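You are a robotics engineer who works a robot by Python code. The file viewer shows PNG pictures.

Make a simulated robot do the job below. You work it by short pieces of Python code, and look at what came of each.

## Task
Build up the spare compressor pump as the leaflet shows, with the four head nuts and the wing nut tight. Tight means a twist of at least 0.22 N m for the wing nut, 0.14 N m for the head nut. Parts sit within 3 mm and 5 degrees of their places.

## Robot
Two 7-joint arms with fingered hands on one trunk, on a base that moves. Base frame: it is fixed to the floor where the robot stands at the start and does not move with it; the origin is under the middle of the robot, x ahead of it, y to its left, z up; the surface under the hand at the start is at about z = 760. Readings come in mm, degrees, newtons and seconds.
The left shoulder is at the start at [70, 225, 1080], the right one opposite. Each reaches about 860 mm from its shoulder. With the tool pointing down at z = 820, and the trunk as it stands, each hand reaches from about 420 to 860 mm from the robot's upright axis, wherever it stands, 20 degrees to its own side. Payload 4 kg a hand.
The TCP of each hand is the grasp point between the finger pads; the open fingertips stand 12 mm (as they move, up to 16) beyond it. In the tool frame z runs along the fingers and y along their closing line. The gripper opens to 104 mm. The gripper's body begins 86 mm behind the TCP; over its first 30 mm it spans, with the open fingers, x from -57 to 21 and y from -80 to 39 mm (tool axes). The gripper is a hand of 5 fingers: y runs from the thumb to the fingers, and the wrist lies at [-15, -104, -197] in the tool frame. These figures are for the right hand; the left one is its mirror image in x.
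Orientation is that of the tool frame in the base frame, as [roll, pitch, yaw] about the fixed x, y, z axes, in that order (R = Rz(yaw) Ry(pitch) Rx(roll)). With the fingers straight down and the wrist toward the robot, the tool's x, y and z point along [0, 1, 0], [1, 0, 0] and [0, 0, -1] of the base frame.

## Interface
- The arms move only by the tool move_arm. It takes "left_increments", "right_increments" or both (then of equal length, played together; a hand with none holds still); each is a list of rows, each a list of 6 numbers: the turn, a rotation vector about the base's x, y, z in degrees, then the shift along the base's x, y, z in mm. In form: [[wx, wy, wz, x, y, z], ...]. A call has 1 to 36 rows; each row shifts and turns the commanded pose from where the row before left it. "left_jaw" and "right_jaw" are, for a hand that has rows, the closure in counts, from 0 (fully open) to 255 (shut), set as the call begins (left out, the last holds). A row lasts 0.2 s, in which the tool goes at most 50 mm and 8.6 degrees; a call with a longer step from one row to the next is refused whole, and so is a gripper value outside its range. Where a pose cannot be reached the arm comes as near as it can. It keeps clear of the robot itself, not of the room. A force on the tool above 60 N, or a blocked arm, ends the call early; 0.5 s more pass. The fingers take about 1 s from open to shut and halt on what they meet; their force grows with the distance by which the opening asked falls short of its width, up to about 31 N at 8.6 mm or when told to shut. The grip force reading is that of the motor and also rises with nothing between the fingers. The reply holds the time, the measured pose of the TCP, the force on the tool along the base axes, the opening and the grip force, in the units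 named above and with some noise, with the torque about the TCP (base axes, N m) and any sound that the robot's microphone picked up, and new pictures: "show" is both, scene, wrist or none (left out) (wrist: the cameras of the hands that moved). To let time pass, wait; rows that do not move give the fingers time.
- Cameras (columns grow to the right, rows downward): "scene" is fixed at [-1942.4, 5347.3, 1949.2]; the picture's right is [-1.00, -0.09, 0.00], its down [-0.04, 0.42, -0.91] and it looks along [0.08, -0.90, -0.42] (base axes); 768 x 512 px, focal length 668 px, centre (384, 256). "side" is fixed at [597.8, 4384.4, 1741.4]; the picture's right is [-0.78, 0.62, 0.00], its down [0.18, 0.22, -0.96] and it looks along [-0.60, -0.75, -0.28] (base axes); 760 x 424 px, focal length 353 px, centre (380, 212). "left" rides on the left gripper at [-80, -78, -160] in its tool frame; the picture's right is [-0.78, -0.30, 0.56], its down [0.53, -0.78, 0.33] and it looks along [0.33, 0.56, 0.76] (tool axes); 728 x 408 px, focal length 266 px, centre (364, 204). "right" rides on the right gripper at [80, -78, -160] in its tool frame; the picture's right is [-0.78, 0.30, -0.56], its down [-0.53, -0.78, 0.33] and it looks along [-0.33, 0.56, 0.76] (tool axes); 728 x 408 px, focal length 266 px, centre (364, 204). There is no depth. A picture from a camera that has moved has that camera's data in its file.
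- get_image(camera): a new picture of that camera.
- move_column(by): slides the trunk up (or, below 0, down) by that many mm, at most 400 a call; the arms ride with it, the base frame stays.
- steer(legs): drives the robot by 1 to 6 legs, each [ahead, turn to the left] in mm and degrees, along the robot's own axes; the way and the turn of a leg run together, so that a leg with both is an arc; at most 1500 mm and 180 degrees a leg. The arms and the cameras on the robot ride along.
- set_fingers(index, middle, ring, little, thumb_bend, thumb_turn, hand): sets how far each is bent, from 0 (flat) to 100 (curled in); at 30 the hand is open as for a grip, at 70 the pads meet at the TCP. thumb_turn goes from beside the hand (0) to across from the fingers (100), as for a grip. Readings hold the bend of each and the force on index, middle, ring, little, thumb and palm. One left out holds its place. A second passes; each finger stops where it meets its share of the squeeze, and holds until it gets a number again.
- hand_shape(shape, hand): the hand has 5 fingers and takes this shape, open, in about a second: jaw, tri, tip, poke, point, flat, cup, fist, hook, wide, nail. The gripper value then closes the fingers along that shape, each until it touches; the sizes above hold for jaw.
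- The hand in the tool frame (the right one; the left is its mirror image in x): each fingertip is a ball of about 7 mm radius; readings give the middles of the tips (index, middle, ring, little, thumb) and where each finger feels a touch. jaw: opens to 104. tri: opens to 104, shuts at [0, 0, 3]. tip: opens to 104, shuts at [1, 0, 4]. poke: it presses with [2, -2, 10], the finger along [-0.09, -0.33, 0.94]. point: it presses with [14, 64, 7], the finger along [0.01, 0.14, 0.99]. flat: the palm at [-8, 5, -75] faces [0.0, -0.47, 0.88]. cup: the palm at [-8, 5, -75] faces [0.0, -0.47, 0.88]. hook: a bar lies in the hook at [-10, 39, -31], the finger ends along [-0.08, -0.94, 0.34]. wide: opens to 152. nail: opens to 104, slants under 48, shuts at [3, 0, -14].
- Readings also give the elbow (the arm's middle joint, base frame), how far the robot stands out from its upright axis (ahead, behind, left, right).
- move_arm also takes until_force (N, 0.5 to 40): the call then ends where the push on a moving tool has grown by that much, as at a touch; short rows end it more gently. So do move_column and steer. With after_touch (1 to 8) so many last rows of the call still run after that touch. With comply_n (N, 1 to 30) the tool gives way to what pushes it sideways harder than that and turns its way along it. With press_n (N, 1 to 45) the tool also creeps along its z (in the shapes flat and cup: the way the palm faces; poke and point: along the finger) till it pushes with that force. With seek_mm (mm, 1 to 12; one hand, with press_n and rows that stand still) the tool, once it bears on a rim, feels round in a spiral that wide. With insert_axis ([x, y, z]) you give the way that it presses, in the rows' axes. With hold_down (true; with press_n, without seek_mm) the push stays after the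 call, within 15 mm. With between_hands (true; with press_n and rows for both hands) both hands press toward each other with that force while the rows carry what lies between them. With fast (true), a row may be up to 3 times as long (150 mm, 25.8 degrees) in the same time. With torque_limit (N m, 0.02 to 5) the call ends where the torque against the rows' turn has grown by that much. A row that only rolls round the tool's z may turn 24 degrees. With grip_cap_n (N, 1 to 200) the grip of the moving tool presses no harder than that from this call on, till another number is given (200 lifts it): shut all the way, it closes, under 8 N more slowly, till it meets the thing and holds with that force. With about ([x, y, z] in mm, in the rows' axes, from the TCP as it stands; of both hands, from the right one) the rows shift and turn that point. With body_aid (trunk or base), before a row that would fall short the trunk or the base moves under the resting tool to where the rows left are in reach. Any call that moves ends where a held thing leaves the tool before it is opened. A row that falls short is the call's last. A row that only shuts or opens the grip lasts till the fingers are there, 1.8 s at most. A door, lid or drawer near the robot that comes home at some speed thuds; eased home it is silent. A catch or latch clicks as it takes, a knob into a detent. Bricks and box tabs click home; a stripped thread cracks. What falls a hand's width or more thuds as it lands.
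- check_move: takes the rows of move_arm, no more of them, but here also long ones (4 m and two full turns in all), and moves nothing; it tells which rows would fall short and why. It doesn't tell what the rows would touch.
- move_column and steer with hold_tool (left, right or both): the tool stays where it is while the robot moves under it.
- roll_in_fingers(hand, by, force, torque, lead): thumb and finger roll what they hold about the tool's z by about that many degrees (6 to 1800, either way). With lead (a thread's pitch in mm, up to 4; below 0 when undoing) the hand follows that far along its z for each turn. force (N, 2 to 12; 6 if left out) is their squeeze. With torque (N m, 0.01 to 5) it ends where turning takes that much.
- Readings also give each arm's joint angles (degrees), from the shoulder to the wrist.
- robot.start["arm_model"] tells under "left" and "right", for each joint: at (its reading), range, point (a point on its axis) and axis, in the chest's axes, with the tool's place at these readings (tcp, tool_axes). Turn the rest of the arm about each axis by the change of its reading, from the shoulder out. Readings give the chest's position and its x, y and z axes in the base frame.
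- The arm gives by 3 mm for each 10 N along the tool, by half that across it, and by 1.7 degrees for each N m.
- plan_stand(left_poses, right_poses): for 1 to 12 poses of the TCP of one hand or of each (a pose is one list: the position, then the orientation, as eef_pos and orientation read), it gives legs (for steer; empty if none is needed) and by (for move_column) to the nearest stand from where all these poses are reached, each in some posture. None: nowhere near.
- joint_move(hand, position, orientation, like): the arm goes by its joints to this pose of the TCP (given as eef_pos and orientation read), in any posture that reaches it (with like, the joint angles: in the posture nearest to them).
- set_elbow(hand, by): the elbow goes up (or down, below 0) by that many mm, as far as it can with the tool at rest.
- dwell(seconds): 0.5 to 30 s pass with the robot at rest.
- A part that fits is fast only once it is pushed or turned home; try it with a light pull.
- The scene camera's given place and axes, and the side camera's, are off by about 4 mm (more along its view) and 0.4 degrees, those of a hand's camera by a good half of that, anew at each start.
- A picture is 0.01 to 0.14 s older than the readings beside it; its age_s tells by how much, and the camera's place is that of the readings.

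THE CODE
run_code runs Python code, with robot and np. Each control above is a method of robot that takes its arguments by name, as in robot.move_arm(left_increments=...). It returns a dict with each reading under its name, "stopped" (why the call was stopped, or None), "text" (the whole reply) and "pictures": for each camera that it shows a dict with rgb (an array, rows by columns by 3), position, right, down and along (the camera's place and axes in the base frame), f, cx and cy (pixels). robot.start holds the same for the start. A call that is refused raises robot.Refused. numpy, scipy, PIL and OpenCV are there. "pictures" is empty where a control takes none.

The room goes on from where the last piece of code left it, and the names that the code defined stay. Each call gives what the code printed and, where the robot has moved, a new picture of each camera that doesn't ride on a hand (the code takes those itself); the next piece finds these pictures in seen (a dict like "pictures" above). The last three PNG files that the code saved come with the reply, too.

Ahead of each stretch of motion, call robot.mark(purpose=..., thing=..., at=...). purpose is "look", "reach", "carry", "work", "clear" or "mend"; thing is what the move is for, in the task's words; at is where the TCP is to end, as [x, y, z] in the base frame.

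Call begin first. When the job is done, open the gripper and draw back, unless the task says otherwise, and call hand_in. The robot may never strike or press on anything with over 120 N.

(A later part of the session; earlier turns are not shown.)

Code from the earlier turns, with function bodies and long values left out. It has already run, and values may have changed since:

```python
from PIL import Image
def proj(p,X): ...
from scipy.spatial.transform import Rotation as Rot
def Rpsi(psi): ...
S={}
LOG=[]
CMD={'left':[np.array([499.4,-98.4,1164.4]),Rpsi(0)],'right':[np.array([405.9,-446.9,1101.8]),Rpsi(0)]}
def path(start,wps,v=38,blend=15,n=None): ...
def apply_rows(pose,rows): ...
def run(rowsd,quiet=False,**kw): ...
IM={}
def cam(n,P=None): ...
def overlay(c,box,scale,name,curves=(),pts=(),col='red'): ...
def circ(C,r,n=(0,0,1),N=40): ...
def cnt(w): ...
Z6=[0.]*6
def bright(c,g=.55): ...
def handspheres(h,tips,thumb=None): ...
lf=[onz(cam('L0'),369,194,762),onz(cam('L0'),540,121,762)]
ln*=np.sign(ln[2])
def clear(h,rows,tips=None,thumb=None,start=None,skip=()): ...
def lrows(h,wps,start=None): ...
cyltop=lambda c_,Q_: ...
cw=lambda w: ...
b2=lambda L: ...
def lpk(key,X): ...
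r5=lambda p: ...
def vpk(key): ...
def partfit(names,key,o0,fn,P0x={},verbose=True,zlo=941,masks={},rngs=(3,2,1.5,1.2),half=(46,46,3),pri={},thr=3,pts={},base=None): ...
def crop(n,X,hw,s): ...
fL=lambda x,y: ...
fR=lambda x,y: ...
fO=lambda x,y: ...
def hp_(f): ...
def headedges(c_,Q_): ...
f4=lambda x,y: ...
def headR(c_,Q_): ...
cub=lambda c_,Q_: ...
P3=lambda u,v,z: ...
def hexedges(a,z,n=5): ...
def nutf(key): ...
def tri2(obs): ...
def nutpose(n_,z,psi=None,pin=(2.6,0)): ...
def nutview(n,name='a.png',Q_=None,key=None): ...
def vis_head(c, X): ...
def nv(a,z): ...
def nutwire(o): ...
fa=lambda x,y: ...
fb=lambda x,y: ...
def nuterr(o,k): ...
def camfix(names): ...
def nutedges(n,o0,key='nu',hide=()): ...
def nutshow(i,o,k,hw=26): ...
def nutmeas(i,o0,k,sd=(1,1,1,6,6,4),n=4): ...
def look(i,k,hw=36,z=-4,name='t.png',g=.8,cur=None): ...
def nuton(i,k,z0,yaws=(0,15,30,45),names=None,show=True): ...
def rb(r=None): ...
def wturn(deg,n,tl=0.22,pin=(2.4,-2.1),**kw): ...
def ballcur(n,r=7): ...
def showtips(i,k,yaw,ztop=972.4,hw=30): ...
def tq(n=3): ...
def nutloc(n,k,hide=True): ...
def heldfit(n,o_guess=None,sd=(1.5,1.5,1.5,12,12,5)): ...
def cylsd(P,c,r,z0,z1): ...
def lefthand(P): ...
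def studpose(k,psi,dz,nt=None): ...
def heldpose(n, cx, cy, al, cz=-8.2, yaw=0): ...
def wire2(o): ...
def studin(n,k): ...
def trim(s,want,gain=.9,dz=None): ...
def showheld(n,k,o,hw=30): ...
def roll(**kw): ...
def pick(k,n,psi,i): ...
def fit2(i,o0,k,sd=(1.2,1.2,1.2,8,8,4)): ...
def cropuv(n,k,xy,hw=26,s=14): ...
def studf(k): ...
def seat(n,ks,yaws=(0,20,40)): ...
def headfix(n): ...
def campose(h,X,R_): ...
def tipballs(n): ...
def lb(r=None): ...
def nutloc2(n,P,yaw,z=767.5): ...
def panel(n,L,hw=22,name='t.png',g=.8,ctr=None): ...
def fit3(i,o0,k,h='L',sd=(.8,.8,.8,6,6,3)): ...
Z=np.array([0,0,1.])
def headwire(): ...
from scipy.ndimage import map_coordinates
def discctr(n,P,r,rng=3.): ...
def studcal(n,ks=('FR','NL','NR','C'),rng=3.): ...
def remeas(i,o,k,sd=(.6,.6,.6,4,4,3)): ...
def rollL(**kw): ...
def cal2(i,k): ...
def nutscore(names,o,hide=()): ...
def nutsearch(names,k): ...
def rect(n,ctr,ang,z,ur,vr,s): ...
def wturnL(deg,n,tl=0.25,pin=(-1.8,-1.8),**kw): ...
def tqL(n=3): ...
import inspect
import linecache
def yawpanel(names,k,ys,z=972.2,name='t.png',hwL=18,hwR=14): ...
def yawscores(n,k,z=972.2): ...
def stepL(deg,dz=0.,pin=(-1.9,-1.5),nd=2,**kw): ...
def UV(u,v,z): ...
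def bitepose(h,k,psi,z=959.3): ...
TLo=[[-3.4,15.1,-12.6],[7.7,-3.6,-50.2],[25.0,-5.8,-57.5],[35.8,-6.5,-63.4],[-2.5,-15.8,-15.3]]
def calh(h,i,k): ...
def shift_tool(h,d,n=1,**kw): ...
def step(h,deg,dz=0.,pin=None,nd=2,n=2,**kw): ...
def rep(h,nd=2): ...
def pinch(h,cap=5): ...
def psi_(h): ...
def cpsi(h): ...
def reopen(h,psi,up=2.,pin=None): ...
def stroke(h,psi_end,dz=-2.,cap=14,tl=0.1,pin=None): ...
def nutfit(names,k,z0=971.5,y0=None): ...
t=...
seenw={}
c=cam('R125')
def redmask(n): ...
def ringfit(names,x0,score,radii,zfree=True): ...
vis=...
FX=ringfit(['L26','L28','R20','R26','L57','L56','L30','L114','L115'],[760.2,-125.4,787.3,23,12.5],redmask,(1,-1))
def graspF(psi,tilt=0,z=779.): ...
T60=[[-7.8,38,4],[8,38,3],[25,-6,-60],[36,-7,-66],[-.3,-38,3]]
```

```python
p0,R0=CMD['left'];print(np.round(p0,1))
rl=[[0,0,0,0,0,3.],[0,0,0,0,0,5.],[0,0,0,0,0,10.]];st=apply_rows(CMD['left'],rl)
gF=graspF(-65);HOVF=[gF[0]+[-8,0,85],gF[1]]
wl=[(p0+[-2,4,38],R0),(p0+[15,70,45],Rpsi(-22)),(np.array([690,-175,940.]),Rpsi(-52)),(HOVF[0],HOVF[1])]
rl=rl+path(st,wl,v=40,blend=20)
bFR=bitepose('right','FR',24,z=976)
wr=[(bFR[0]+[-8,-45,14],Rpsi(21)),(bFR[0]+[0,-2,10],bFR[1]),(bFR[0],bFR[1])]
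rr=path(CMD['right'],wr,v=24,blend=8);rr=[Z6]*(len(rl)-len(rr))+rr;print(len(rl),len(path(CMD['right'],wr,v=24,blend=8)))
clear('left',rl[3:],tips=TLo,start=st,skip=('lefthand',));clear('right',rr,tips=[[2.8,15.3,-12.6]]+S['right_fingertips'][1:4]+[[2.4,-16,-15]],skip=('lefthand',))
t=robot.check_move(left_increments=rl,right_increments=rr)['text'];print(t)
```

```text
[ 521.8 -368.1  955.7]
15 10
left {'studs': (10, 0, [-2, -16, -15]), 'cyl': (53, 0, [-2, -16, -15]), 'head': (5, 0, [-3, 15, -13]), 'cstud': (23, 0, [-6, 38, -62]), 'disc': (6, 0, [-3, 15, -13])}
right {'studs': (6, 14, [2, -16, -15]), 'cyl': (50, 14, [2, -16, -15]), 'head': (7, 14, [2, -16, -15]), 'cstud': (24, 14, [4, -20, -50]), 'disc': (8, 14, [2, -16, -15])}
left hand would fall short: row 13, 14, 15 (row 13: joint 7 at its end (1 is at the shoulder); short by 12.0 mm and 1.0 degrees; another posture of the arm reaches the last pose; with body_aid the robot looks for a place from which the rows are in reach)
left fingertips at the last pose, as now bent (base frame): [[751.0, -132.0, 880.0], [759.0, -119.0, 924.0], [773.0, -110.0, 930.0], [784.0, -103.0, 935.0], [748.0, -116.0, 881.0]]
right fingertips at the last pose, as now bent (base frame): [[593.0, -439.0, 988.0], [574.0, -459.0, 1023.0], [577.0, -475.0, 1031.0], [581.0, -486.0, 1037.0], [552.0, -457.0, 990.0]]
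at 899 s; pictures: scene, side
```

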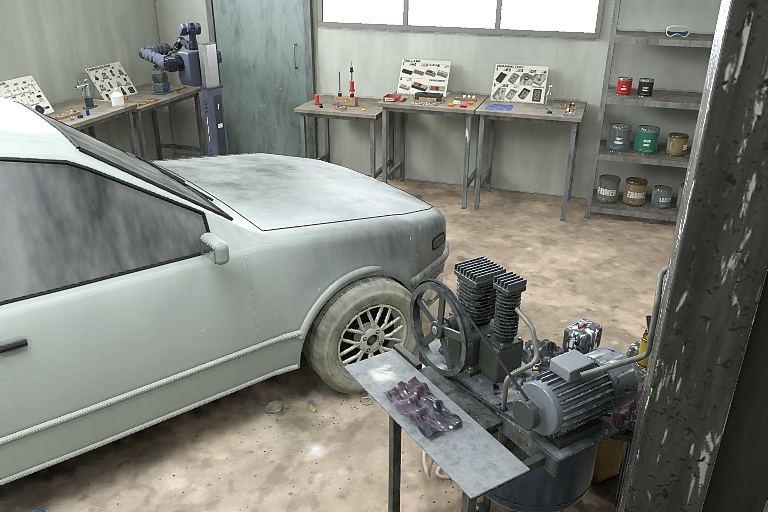

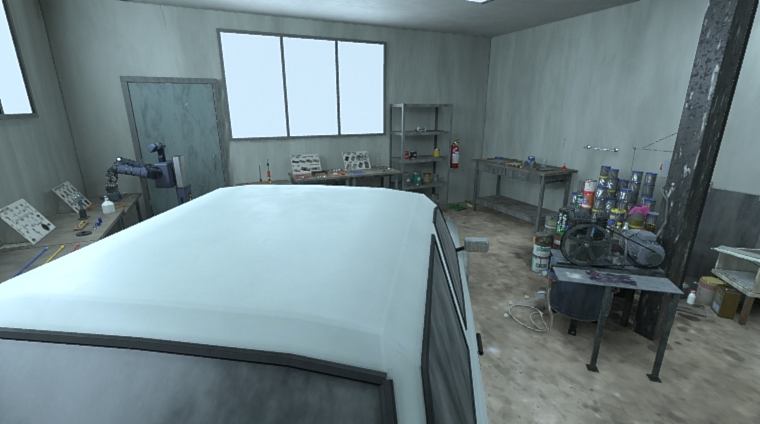

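```python
T66=[[-7.8,41,4],[8,41,3],[25,-6,-60],[36,-7,-66],[-.3,-41,3]]
for psi in(-55,-50,-45,-40,30,45,60,75):
    g=graspF(psi);print(psi,robot.check_move(left_increments=lrows('left',[(p0+[0,70,45],Rpsi(-15)),(g[0]+[-8,0,85],g[1]),g]))['text'].split('\n')[0][:130],end=' ');clear('left',[Z6],tips=T66,start=g,skip=('filter','lefthand'))
W_=Image.new('RGB',(1500,1000))
for j,n in enumerate(('L26','L57','L56','R20','L114','L28')):
    c=cam(n);u,v=proj(c,FX[:3]-[0,0,10]).astype(int);hw=int(266*42/((FX[:3]-c['position'])@c['along']))
    overlay(c,(u-hw,v-hw,u+hw,v+hw),max(1,500//(2*hw)),'t.png',[(circ(FX[:3],27,Z),'cyan'),(circ(FX[:3],14.2,Z),'cyan'),(circ(np.r_[FX[:2],761],27,Z),'lime')]);W_.paste(Image.open('t.png'),(500*(j%3),500*(j//3)))
W_.save('t.png')
```

```text
-55 left hand would fall short: row 2, 3 (row 2: joint 7 at its end (1 is at the shoulder); short by 7.0 mm and 1.0 degrees; another p left {'table': (4, 0, [0, -41, 3]), 'leaflet': (7, 0, [8, 41, 3])}
-50 every row is in reach left {'table': (4, 0, [0, -41, 3]), 'leaflet': (6, 0, [8, 41, 3])}
-45 every row is in reach left {'table': (4, 0, [0, -41, 3]), 'leaflet': (5, 0, [8, 41, 3])}
-40 every row is in reach left {'table': (4, 0, [0, -41, 3]), 'leaflet': (4, 0, [8, 41, 3])}
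30 every row is in reach left {'table': (4, 0, [0, -41, 3]), 'leaflet': (8, 0, [-8, 41, 4])}
45 every row is in reach left {'table': (4, 0, [0, -41, 3]), 'leaflet': (14, 0, [-8, 41, 4])}
60 every row is in reach left {'table': (4, 0, [0, -41, 3]), 'leaflet': (22, 0, [-8, 41, 4])}
75 left hand would fall short: row 3 (row 3: joint 4 at its end (1 is at the shoulder); short by 33.0 mm and 0.0 degrees; the last po left {'table': (4, 0, [0, -41, 3]), 'leaflet': (25, 0, [-80, -78, -160])}
at 899 s; pictures: scene, side, t.png
```

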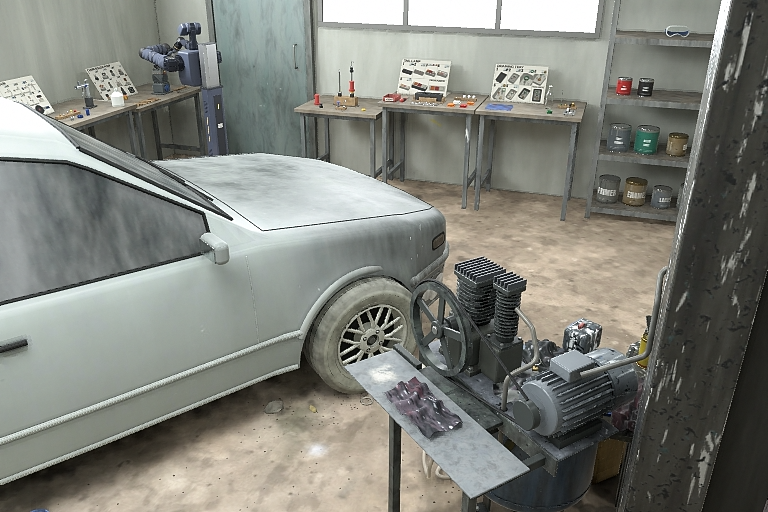

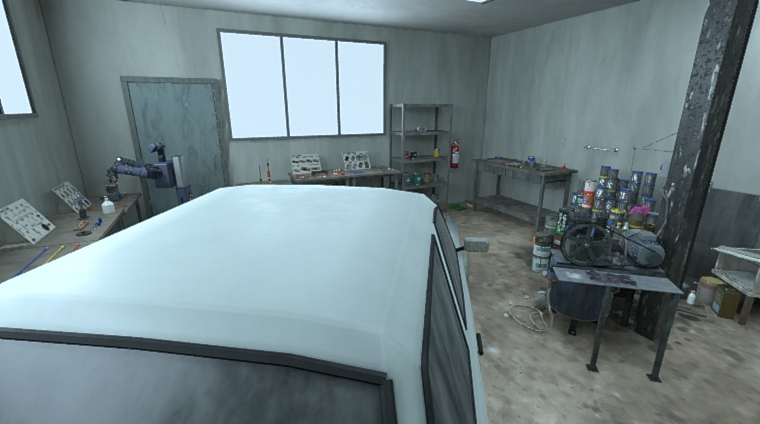

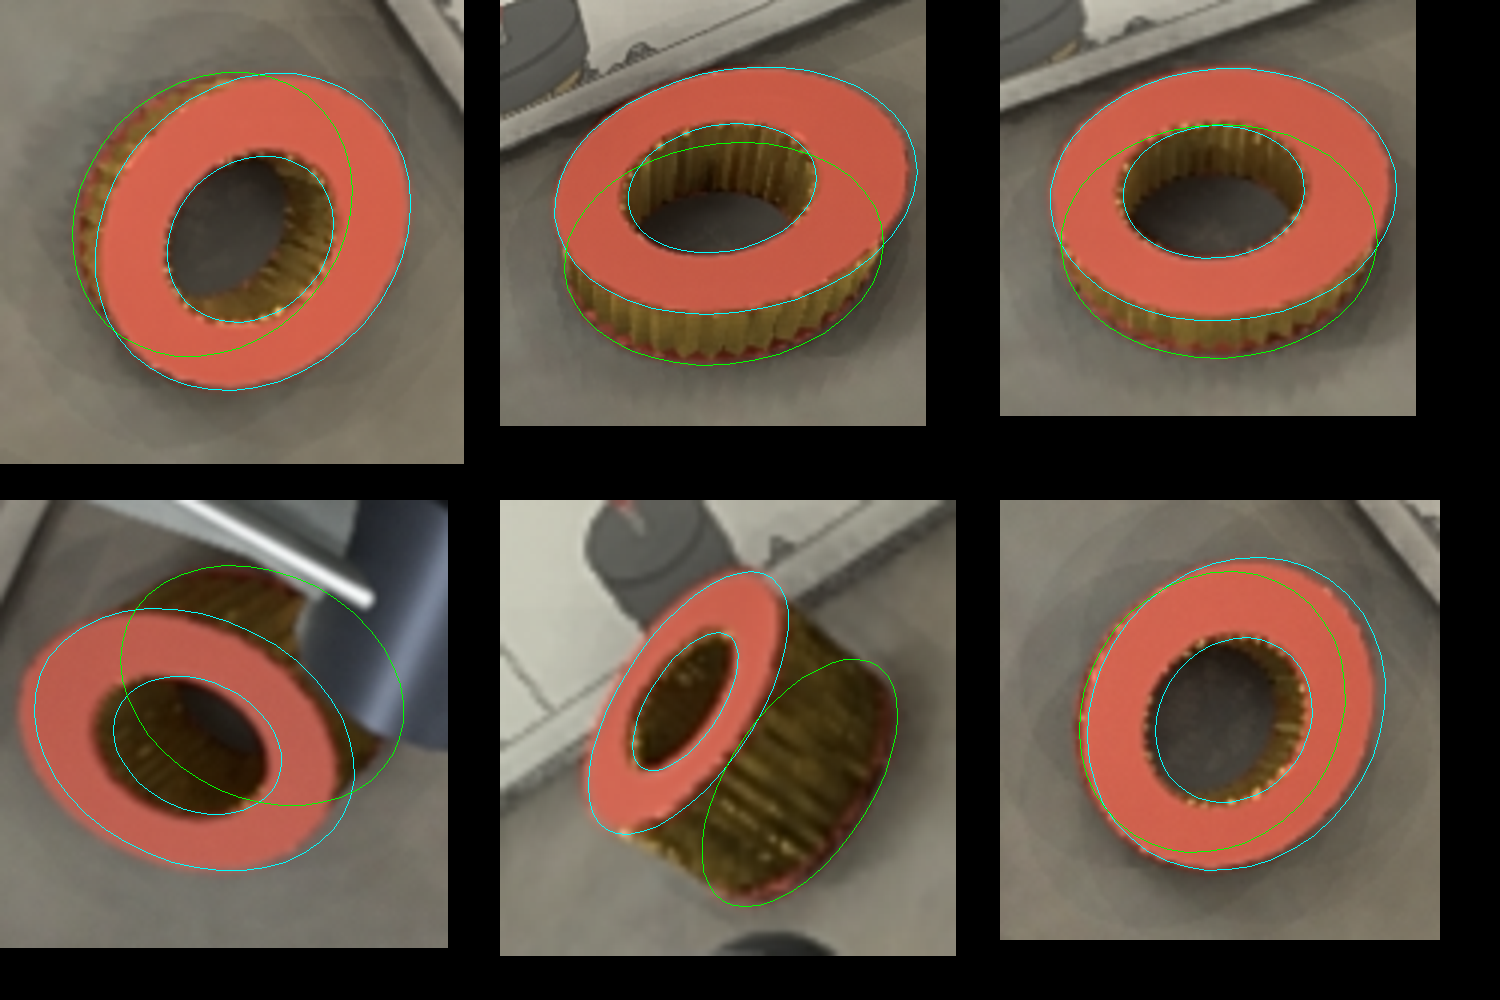

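```python
rl=[[0,0,0,0,0,3.],[0,0,0,0,0,5.],[0,0,0,0,0,10.]];st=apply_rows(CMD['left'],rl)
gF=graspF(42);HOVF=[gF[0]+[-8,0,85],gF[1]]
wl=[(p0+[-2,4,38],R0),(p0+[15,70,45],Rpsi(-5)),(np.array([690,-175,940.]),Rpsi(30)),(HOVF[0],HOVF[1])]
rl=rl+path(st,wl,v=38,blend=20)
rr=path(CMD['right'],wr,v=24,blend=8);rr=[Z6]*(len(rl)-len(rr))+rr;print(len(rl))
clear('left',rl[3:],tips=TLo,start=st,skip=('lefthand',))
t=robot.check_move(left_increments=rl,right_increments=rr)['text'];print(t.split('\n')[0])
if 'every row' in t:
    robot.mark(purpose='reach',thing='head nut 1',at=[float(x) for x in bFR[0]])
    run({'left':rl,'right':rr},left_jaw=cnt(18),right_jaw=cnt(16),grip_cap_n=200,quiet=True);lb();rb()
    s=calh('right',142,'FR');nutfit(['R142'],'FR')
    Image.fromarray(bright(cam('R142'),.8)['rgb']).resize((1456,816),Image.BICUBIC).save('b.png')
    yawpanel(['R142'],'FR',(28,20,12),z=971.6)
```

```text
16
left {'studs': (10, 0, [-2, -16, -15]), 'cyl': (53, 0, [-2, -16, -15]), 'head': (5, 0, [-3, 15, -13]), 'cstud': (23, 0, [-6, 38, -62]), 'disc': (6, 0, [-3, 15, -13])}
every row is in reach
  >> left joints allow a turn about the tool's z of: [90.0, -30.0] | right joints allow a turn about the tool's z of: [130.0, -30.0]
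t 902.9 pos [751.5, -124.3, 865.2] yaw [179.9, -0.2, 132.1] F [-0.3, 0.0, -0.4] T [-0.02, -0.04, 0.0] w 17.9 gf 0.1 [0.1, 0.0, 0.0, 0.0, 0.0, 0.0] 
   tips [-3.3, 15.9, -13.6] [-3.5, -16.7, -14.7] touch None
t 902.9 pos [574.1, -450.1, 974.8] yaw [180.0, 0.0, 114.0] F [0.8, -0.6, 0.5] T [-0.01, -0.02, 0.0] w 15.4 gf 0.1 [0.1, 0.0, 0.0, 0.0, 0.0, 0.0] 
   tips [2.9, 14.7, -14.3] [2.2, -15.9, -15.7] touch None None
[-0.5  0.2  0.5 -0.3 -0.1  0. ] R142 stud top in tool [ 1.2 -4.7 -4.9] cam corr [ 0.4  0.1 -0.8 -0.1  0.   0.3]
['R142'] FR [  0.2   0.1 971.5] yaw 15.3 score 13.7
at 903 s; pictures: scene, side, b.png, t.png
```

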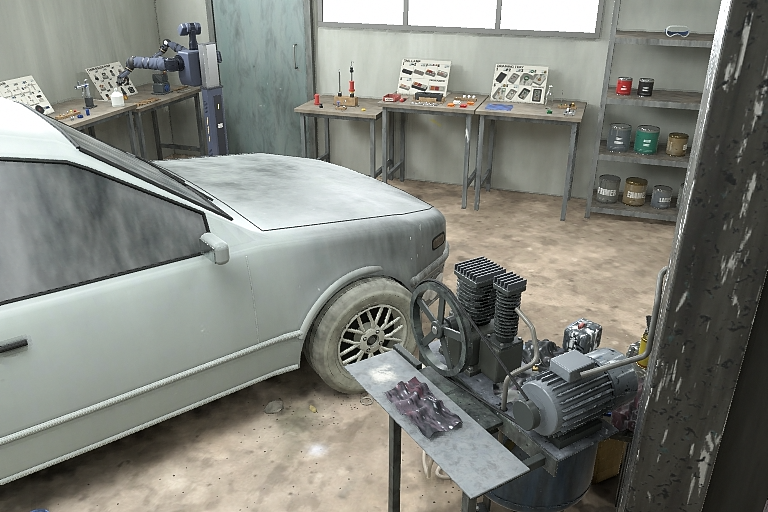

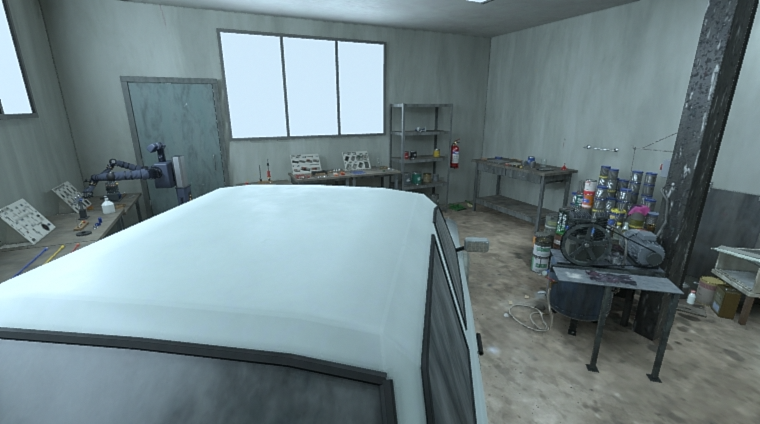

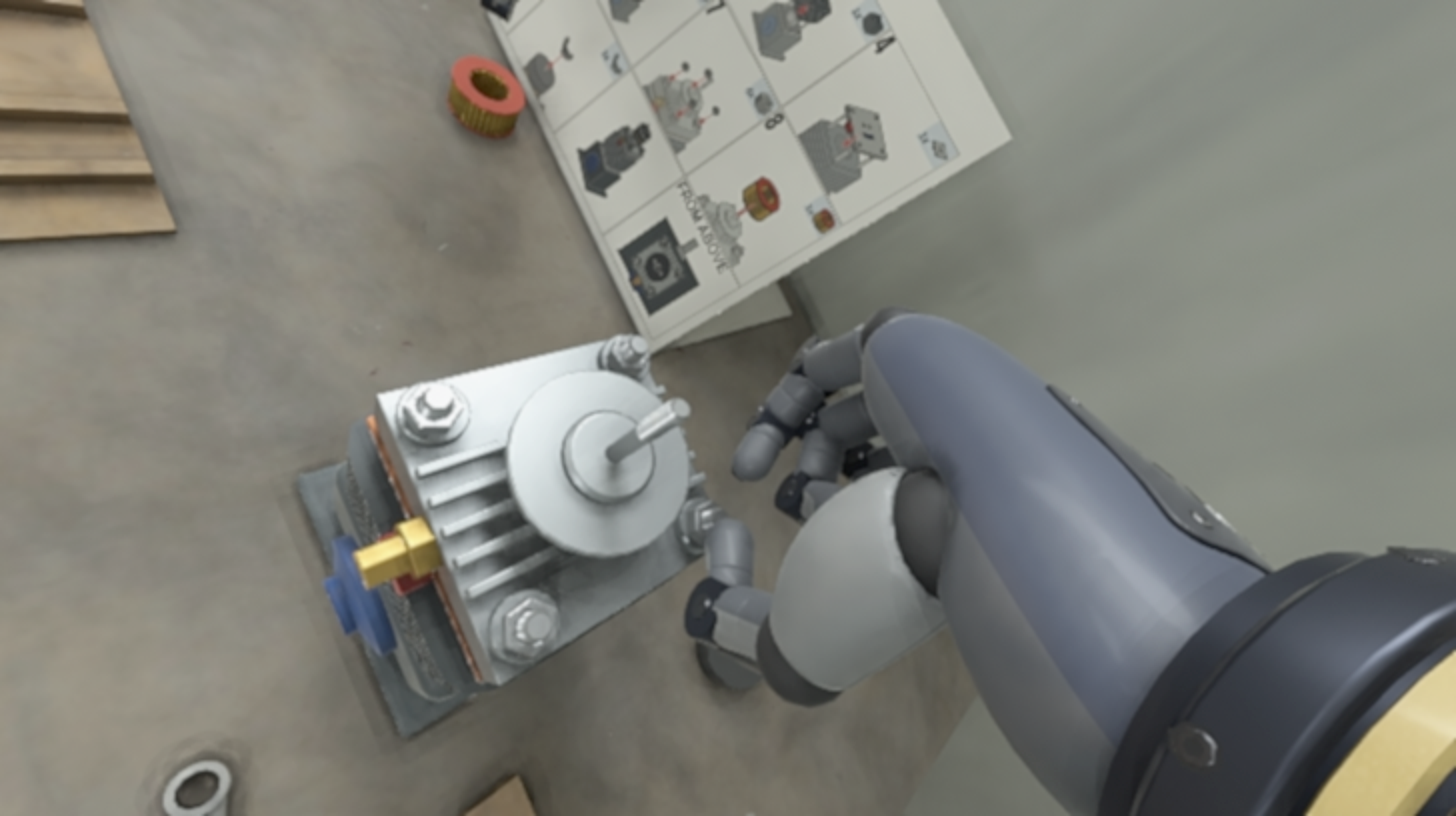

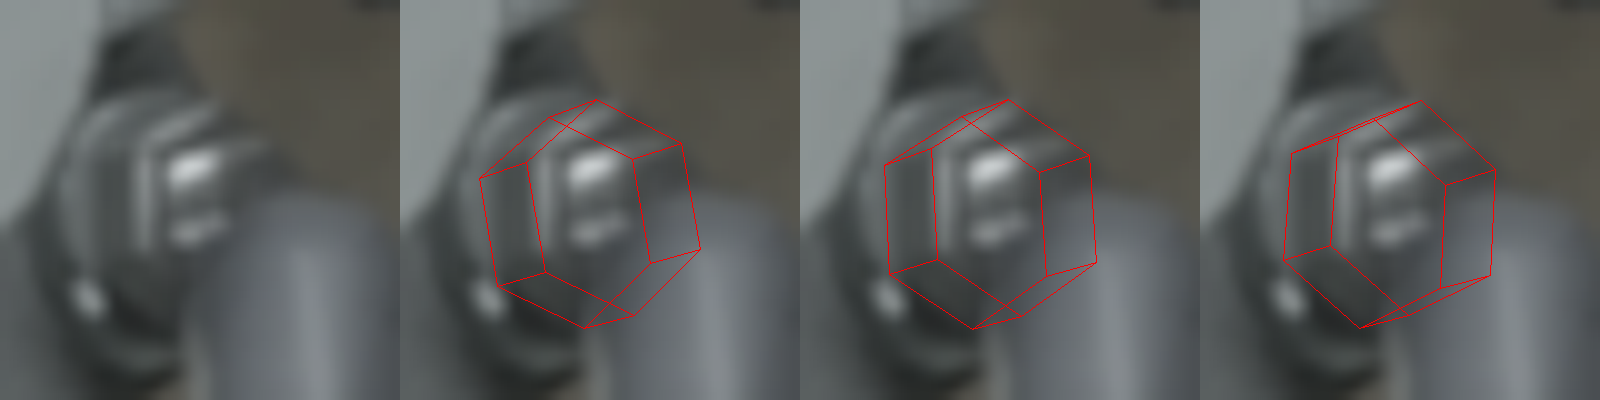

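```python
d=CMD['right'][1]@(np.array([1.2,-4.7,-4.9])-[2.4,-2.0,-19.2])
p,R_=CMD['right']
run({'right':[[0,0,-1,d[0]*.8,d[1]*.8,d[2]*.25],[0,0,-1,d[0]*.2,d[1]*.2,d[2]*.45],[0,0,0,0,0,d[2]*.3]]},quiet=True);rep('right',0)
s=calh('right',143,'FR');nutfit(['R143'],'FR',y0=17)
yawpanel(['R143'],'FR',(24,17,10),z=971.6)
```

```text
>> right joints allow a turn about the tool's z of: [130.0, -30.0]
psi 22 z 960.4 Tz [-0.01] -0.010 Ftool [ 0.1 -0.4  0.2] w 15.4 ff 0.0 0.1 I [0. 0. 0.] T [0. 0. 0.] gap 0.0 tips x 2.9 2.2 
[-0.   0.4  0.  -0.2  0.  -0.2] R143 stud top in tool [  2.2  -1.8 -19.2] cam corr [ 0.9 -0.8 -0.6 -0.  -0.   0.1]
['R143'] FR [  0.3   0.1 971.2] yaw 14.7 score 15.1
at 904 s; pictures: scene, side, t.png
```

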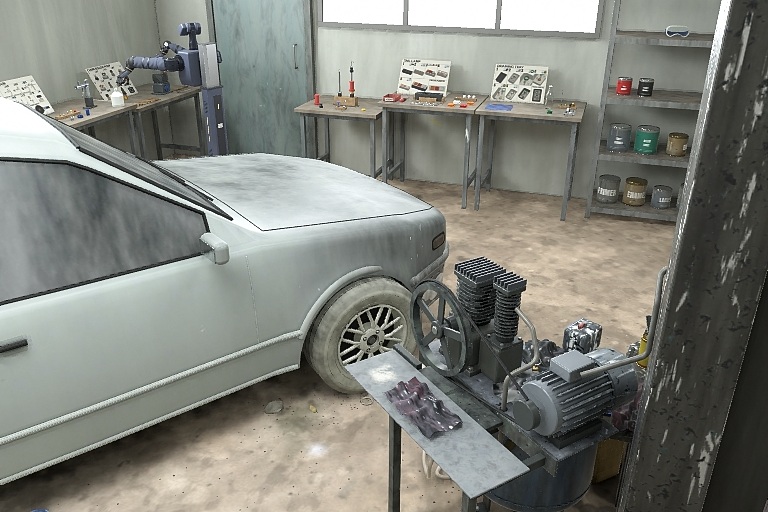

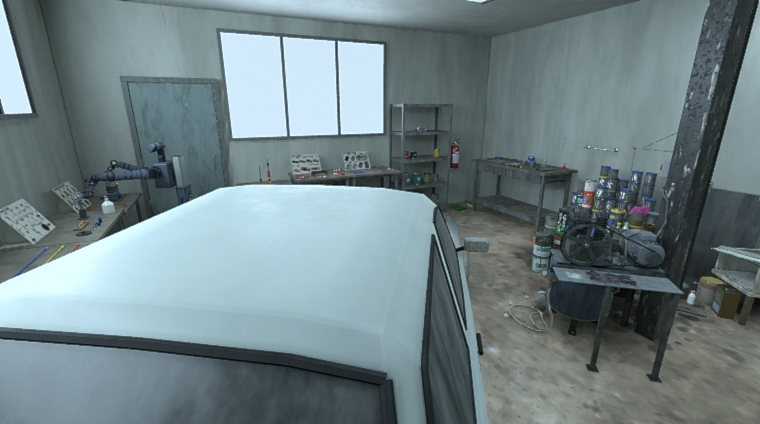

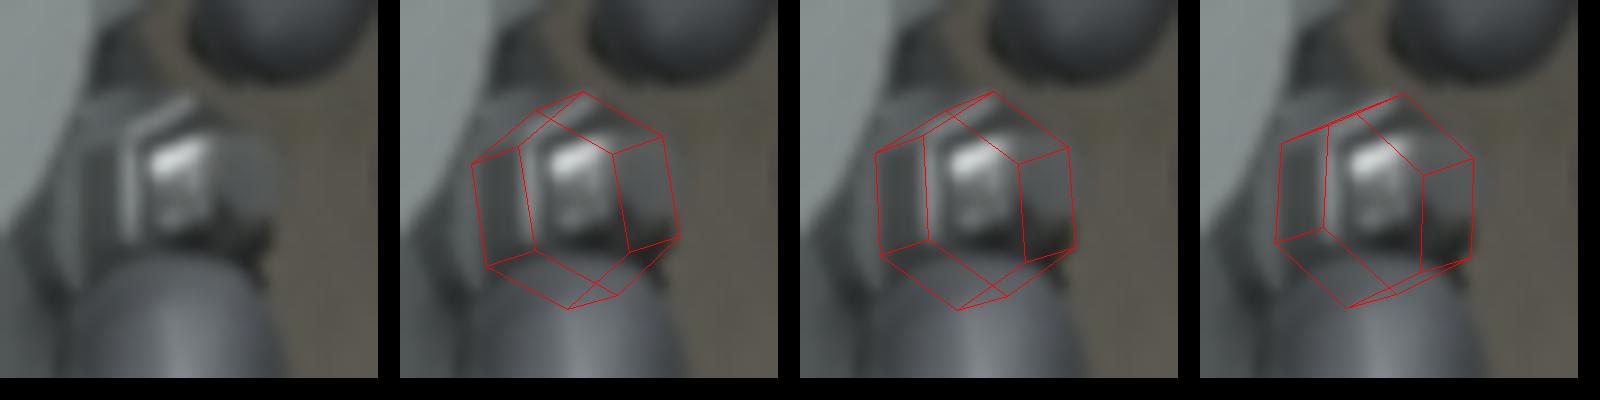

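```python
robot.mark(purpose='work',thing='head nut 1',at=[571.5,-449.5,959])
shift_tool('right',[0,0,0.8],right_jaw=cnt(12))
t_,g_=pinch('right')
if g_>12: t_,g_=step('right',3,dz=-1.2,nd=0,grip_cap_n=18)
if g_>12: t_,g_=step('right',3,dz=-1.2,nd=1,grip_cap_n=29)
for k in range(5):
    if g_<12 or t_>0.175: break
    t_,g_=step('right',4 if t_<.1 else 2.5,nd=2 if t_<.1 else 3)
```

```text
>> right_touch: [-, -, -, -, [0.1, -6.8, -9.2]] | right joints allow a turn about the tool's z of: [130.0, -30.0]
  >> left_mean force: [-0.12, -0.01, 0.06] | right_mean force: [0.53, 0.45, 0.96] | right_touch: [[2.2, 5.3, -8.4], -, -, -, [0.1, -7.7, -9.4]] | right joints allow a turn about the tool's z of: [130.0, -30.0]
psi 22 z 961.7 Tz [0.01] 0.010 Ftool [ 0.2  0.7 -1. ] w 7.6 ff 4.9 4.0 I [ 2.2  5.3 -8.4] T [ 0.1 -7.7 -9.4] gap 13.2 tips x 3.3 1.9 
psi 19 z 961.7 Tz [0.02] 0.020 Ftool [ 0.1 -0.4 -4.9] w 7.5 ff 16.0 16.3 I [-0.4  4.9 -7.6] T [-0.1 -7.6 -8.1] gap 12.5 tips x 3.3 1.9 
psi 16 z 961.9 Tz [0.03, 0.0] 0.015 Ftool [-0.2 -0.8 -5.6] w 6.7 ff 25.7 26.6 I [-0.1  4.8 -7.8] T [-0.2 -8.4 -7.8] gap 13.2 tips x 4.0 1.9 
psi 12 z 961.0 Tz [0.02, 0.01, 0.0] 0.010 Ftool [-0.8 -0.  -5. ] w 6.8 ff 25.6 26.4 I [ 0.   5.  -8.1] T [ 0.2 -7.7 -8.1] gap 12.7 tips x 4.0 1.9 
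psi 8 z 961.0 Tz [-0.01, 0.01, 0.01] 0.003 Ftool [ 1.9 -2.5 -4.7] w 6.7 ff 24.5 28.0 I [ 0.   5.2 -8. ] T [ 0.2 -8.1 -8.3] gap 13.2 tips x 4.0 2.8 
psi 4 z 961.3 Tz [-0.01, 0.0, 0.0] -0.003 Ftool [-0.2 -1.  -3.8] w 5.5 ff 25.0 26.7 I [ 0.4  4.8 -7.9] T [-0.1 -8.1 -7.7] gap 12.9 tips x 4.0 2.8 
psi -0 z 960.6 Tz [0.04, 0.0, 0.06] 0.033 Ftool [-0.2 -0.6 -5.1] w 5.5 ff 26.0 27.0 I [ 0.7  5.  -8.3] T [ 0.4 -7.9 -8.2] gap 12.9 tips x 4.0 2.8 
psi -4 z 960.7 Tz [0.05, 0.03, 0.03] 0.037 Ftool [ 0.3 -2.9 -5.4] w 5.1 ff 24.8 28.7 I [-0.2  5.3 -8. ] T [-0.1 -8.  -7.8] gap 13.3 tips x 3.5 2.2
at 918 s; pictures: scene, side
```

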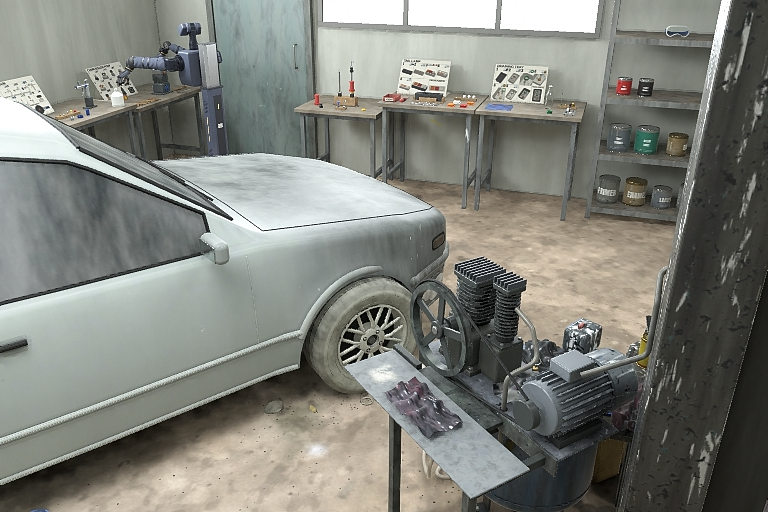

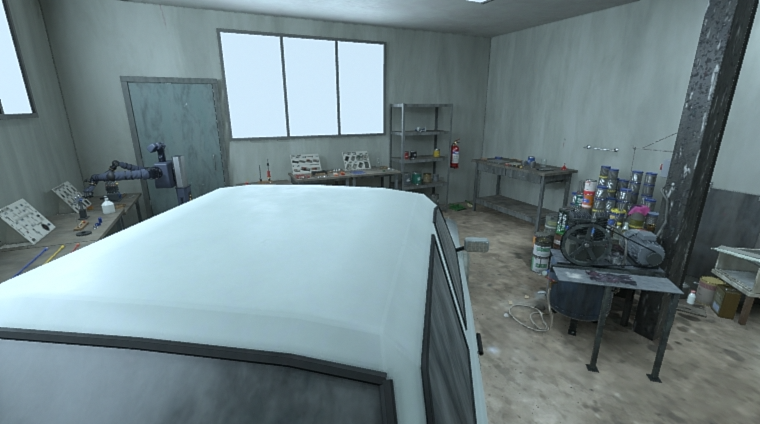

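```python
for k in range(2):
    t_,g_=step('right',4,nd=2)
    if g_<12 or t_>0.175: break
s=calh('right',144,'FR');nutfit(['R144'],'FR',y0=-15)
c=cam('R144');overlay(bright(c,.8),(280,180,440,330),7,'t.png',headwire())
```

```text
psi -8 z 960.8 Tz [0.04, 0.05, 0.05] 0.047 Ftool [ 1.9 -1.3 -4.8] w 5.1 ff 25.4 27.4 I [ 0.1  5.3 -7.9] T [ 0.1 -7.8 -7.1] gap 13.0 tips x 3.5 2.2 
psi -12 z 963.0 Tz [0.21, 0.0, 0.04] 0.083 Ftool [-0.  -2.2 -7. ] w 2.5 ff 23.6 25.8 I [ 2.9  3.5 -8.1] T [ 2.4 -5.1 -9.6] gap 8.6 tips x 3.5 1.5 
[-0.2 -0.1  0.5 -0.1 -0.2  0.3] R144 stud top in tool [  2.6  -2.1 -16. ] cam corr [ 0.3 -0.6 -0.1 -0.1  0.1  0.1]
['R144'] FR [ -0.    0.6 971. ] yaw -18.9 score 10.0
at 921 s; pictures: scene, side, t.png
```

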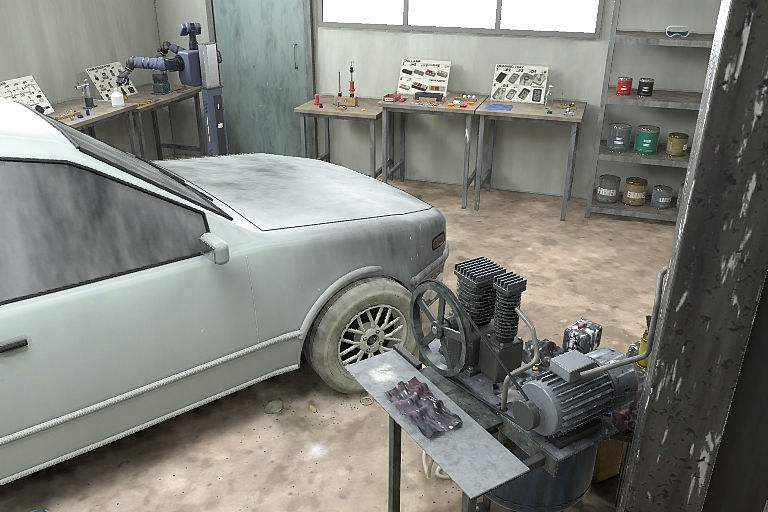

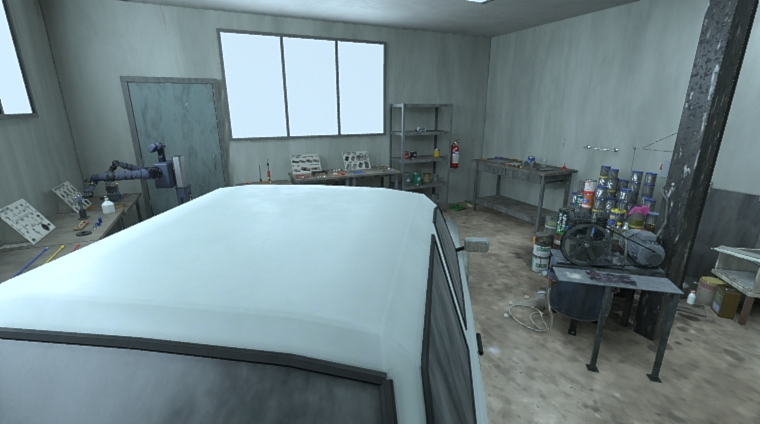

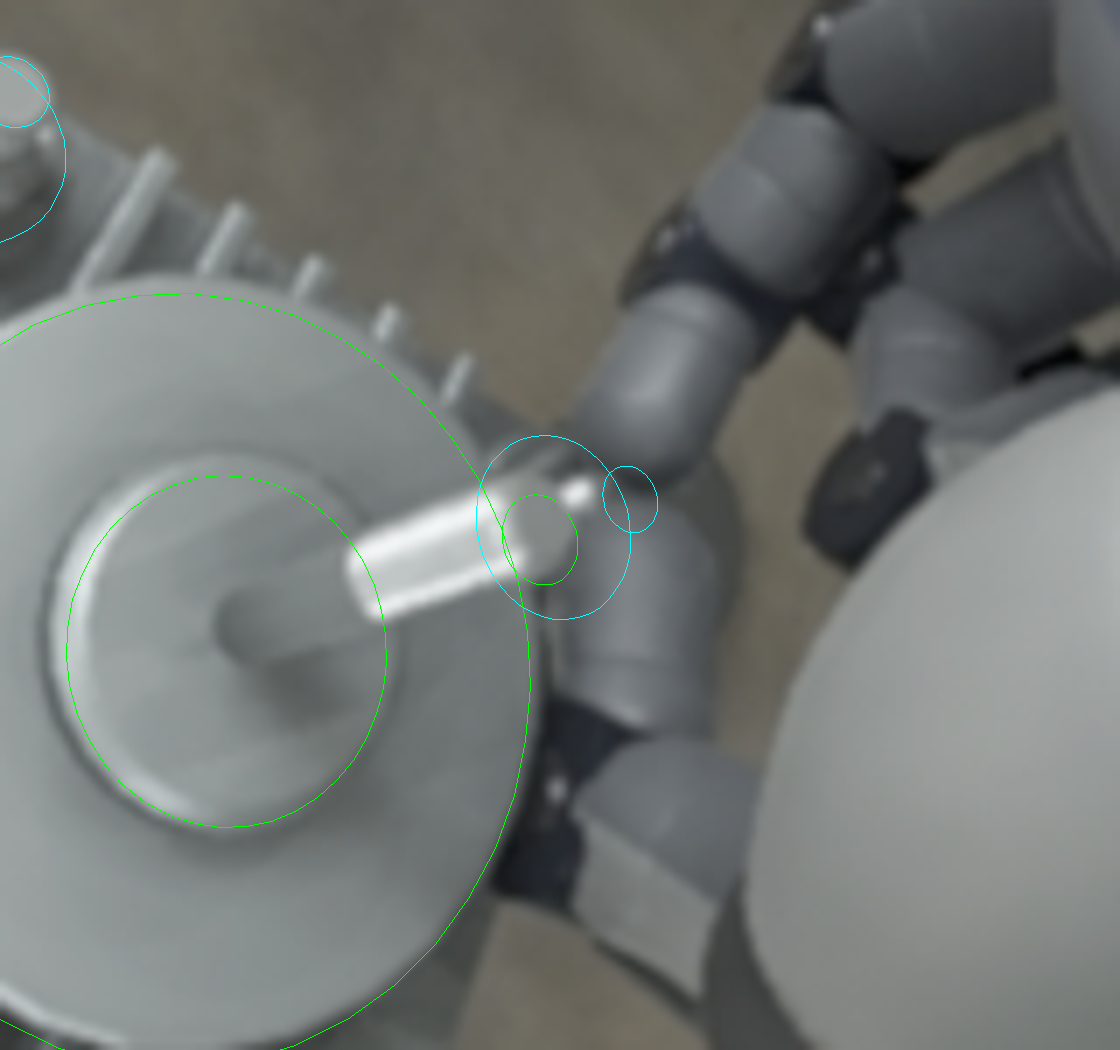

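```python
print(np.round(CMD['right'][0],1))
reopen('right',48,up=960.6-CMD['right'][0][2]);rep('right',0);s=calh('right',145,'FR');nutfit(['R145'],'FR')
yawpanel(['R145'],'FR',(53,46,39),z=971.4)
```

```text
[ 568.9 -453.5  958.5]
psi 48 z 962.3 Tz [0.0] 0.000 Ftool [-0.   0.1  0.5] w 16.5 ff 0.0 0.0 I [0. 0. 0.] T [0. 0. 0.] gap 0.0 tips x 2.5 3.3 
[ 0.  -0.2  0.1  0.1 -0.2  0.1] R145 stud top in tool [  1.6  -2.2 -17.3] cam corr [-1.  -0.9 -0.1  0.   0.   0. ]
['R145'] FR [  0.2  -0.3 971.6] yaw 39.8 score 11.4
at 923 s; pictures: scene, side, t.png
```

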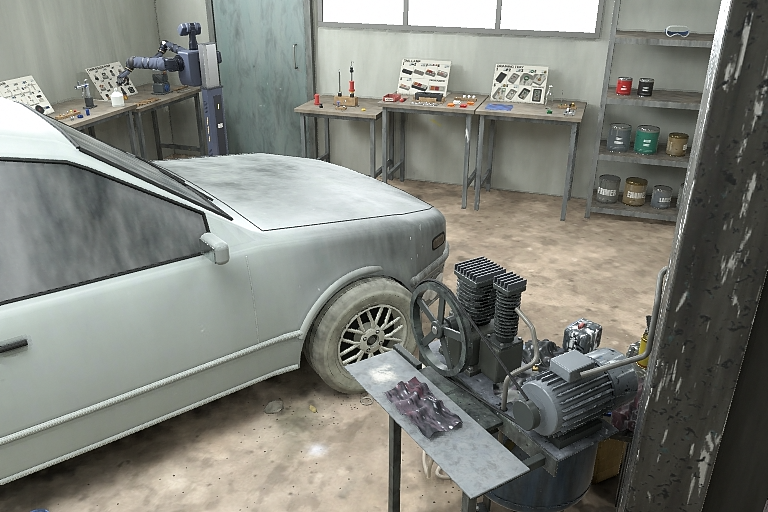

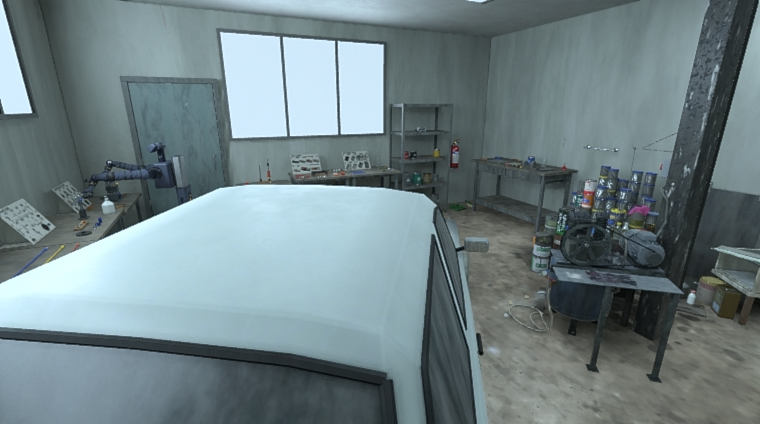

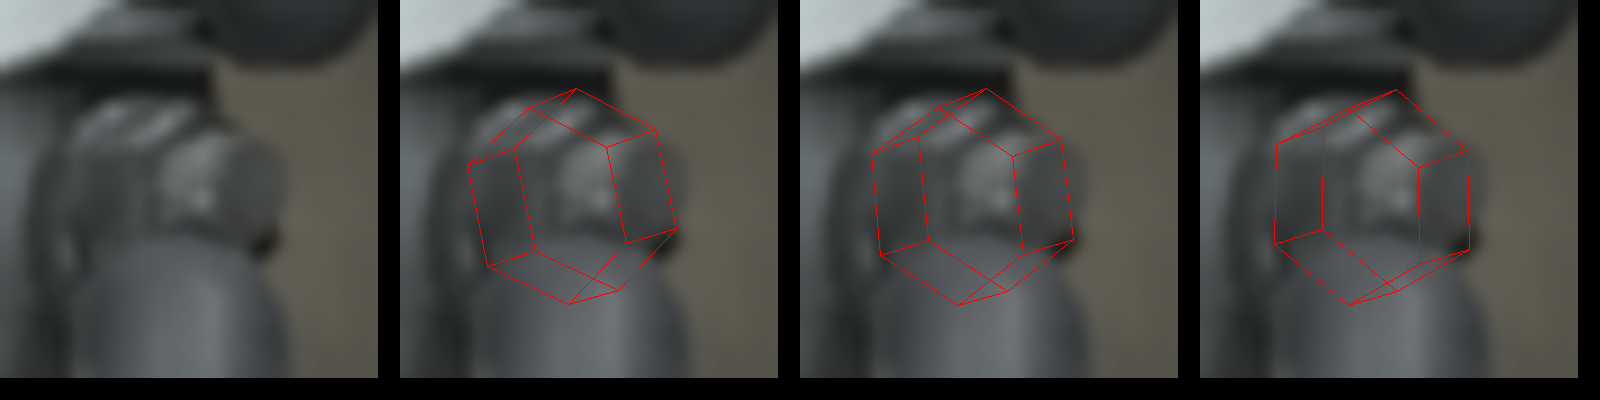

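```python
shift_tool('right',[-0.6,-0.4,2.2],right_jaw=cnt(12))
t_,g_=pinch('right')
if g_>12: t_,g_=step('right',2,dz=-1.2,nd=0,grip_cap_n=18)
if g_>12: t_,g_=step('right',4,dz=-1.0,nd=1,grip_cap_n=28)
while g_>12 and t_<0.175 and cpsi('right')>0:
    d=min(8 if t_<.035 else 4 if t_<.1 else 2.5,cpsi('right')+3)
    t_,g_=step('right',d,nd=1 if t_<.035 else 2 if t_<.1 else 3)
```

```text
>> right_touch: [[4.2, 5.7, -12.6], -, -, -, -] | right joints allow a turn about the tool's z of: [160.0, -10.0]
  >> left_mean force: [-0.13, -0.08, -0.2] | right_mean force: [2.06, -0.25, 4.6] | right_touch: [[0.9, 5.2, -9.2], -, -, -, [0.4, -8.4, -8.0]] | right joints allow a turn about the tool's z of: [160.0, -10.0]
psi 48 z 962.2 Tz [-0.01] -0.010 Ftool [-1.7  1.2 -4.6] w 8.1 ff 9.5 5.7 I [ 0.9  5.2 -9.2] T [ 0.4 -8.4 -8. ] gap 13.6 tips x 4.3 1.8 
psi 46 z 962.6 Tz [0.04] 0.040 Ftool [-0.2  0.4 -6.5] w 6.6 ff 19.5 17.2 I [-0.3  5.2 -7.3] T [ 0.5 -7.8 -7.6] gap 13.0 tips x 4.3 1.8 
psi 42 z 961.1 Tz [0.03, 0.03] 0.030 Ftool [-0.6  1.4 -9.4] w 6.6 ff 29.1 27.2 I [ 0.1  4.8 -7.6] T [-1.4 -7.8 -8.4] gap 12.6 tips x 4.3 1.5 
psi 34 z 961.0 Tz [0.03, 0.08] 0.055 Ftool [ -1.8   1.6 -10. ] w 6.6 ff 29.6 26.9 I [ 0.1  5.1 -7.9] T [-0.4 -8.2 -8.1] gap 13.2 tips x 3.7 1.5 
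psi 30 z 962.3 Tz [0.08, 0.06, 0.08] 0.073 Ftool [-0.6  0.5 -9.8] w 6.6 ff 28.9 25.7 I [ 0.   4.6 -7.7] T [-1.  -8.3 -8.1] gap 13.0 tips x 3.7 1.5 
psi 26 z 962.3 Tz [0.06, 0.04, 0.04] 0.047 Ftool [ -1.2   2.  -10.6] w 6.6 ff 31.6 8.7 I [-0.   4.9 -8.1] T [-0.1 -7.8 -7.9] gap 12.8 tips x 4.2 1.5 
psi 22 z 962.4 Tz [0.06, 0.05, 0.04] 0.050 Ftool [ 0.2  0.2 -8.8] w 6.5 ff 30.1 7.9 I [ 0.3  4.4 -7.9] T [ 1.1 -8.2 -9. ] gap 12.6 tips x 4.2 1.5 
psi 18 z 962.4 Tz [0.07, 0.02, 0.07] 0.053 Ftool [-0.2 -0.6 -9.6] w 6.5 ff 29.8 21.0 I [-0.3  4.8 -8.3] T [-0.3 -8.1 -8.2] gap 12.9 tips x 4.2 1.5 
psi 14 z 961.9 Tz [0.12, 0.07, 0.07] 0.087 Ftool [ 0.  -0.1 -9.9] w 6.5 ff 30.6 31.0 I [ 0.1  5.4 -8. ] T [ 0.2 -8.  -8.2] gap 13.4 tips x 4.2 1.5 
psi 10 z 961.9 Tz [0.09, 0.05, 0.12] 0.087 Ftool [ 0.2 -0.1 -9.6] w 6.5 ff 31.0 31.3 I [ 0.3  4.9 -8.1] T [ 0.8 -7.8 -8.1] gap 12.7 tips x 4.2 1.5 
psi 6 z 962.7 Tz [0.09, 0.08, 0.07] 0.080 Ftool [ 0.1  0.1 -8.8] w 4.2 ff 24.3 26.3 I [  4.1   2.7 -10.6] T [ 4.9 -7.9 -7.8] gap 10.6 tips x 5.0 1.8
at 941 s; pictures: scene, side
```

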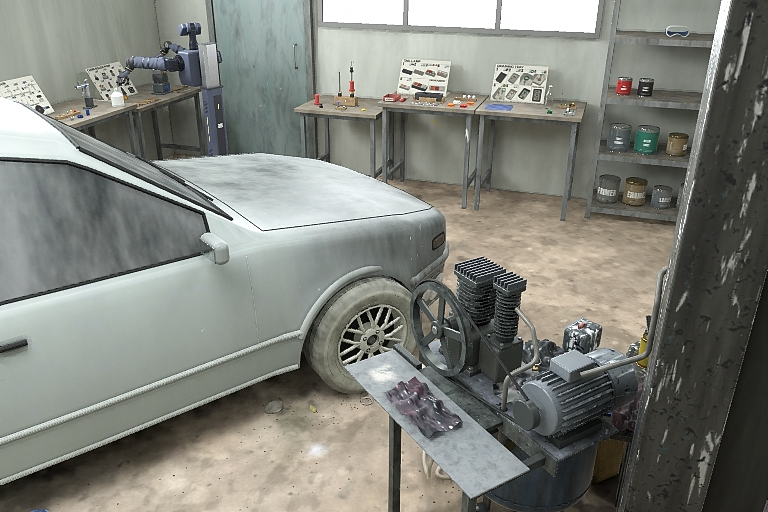

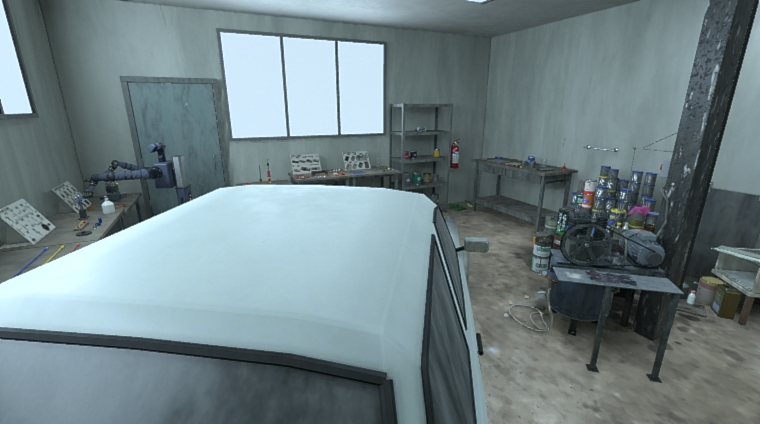

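```python
s=calh('right',146,'FR');nutfit(['R146'],'FR');print(np.round(CMD['right'][0],1),S['right_eef_pos'])
yawpanel(['R146'],'FR',(16,8,0),z=971.4)
```

```text
[-0.  -0.4  0.3  0.  -0.6  0.5] R146 stud top in tool [  3.1  -2.1 -17.2] cam corr [ 0.3 -0.5 -0.8 -0.   0.1  0. ]
['R146'] FR [  0.1   0.4 971.1] yaw -0.8 score 11.6
[ 569.8 -453.8  956.2] [571.1, -452.6, 962.7]
at 941 s; pictures: t.png
```

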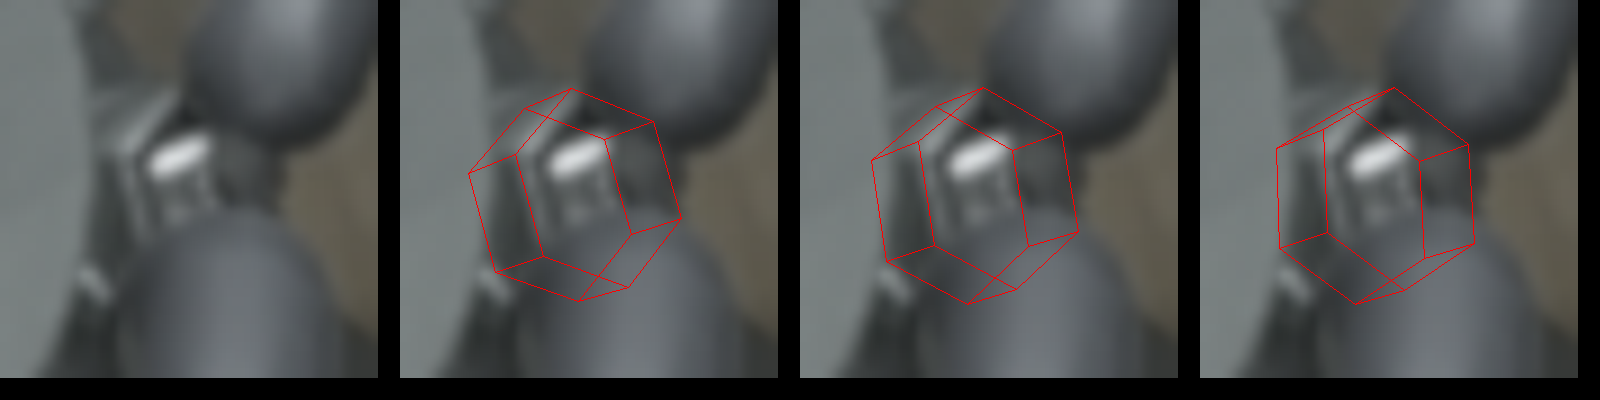

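```python
reopen('right',17,up=2.2,pin=(3.0,-2.0));rep('right',0);s=calh('right',147,'FR');nutfit(['R147'],'FR',y0=12)
yawpanel(['R147'],'FR',(18,12,6),z=971.4)
```

```text
psi 17 z 960.2 Tz [0.01] 0.010 Ftool [ 0.4 -1.  -3.9] w 14.6 ff 4.2 0.1 I [0. 0. 0.] T [0. 0. 0.] gap 0.0 tips x 3.6 2.0 
[-0.   0.   0.2 -0.  -0.3 -0. ] R147 stud top in tool [  2.8  -1.8 -18.7] cam corr [ 0.1 -1.  -0.5 -0.   0.   0.2]
['R147'] FR [ -0.    0.2 971.2] yaw 15.3 score 14.6
at 942 s; pictures: scene, side, t.png
```

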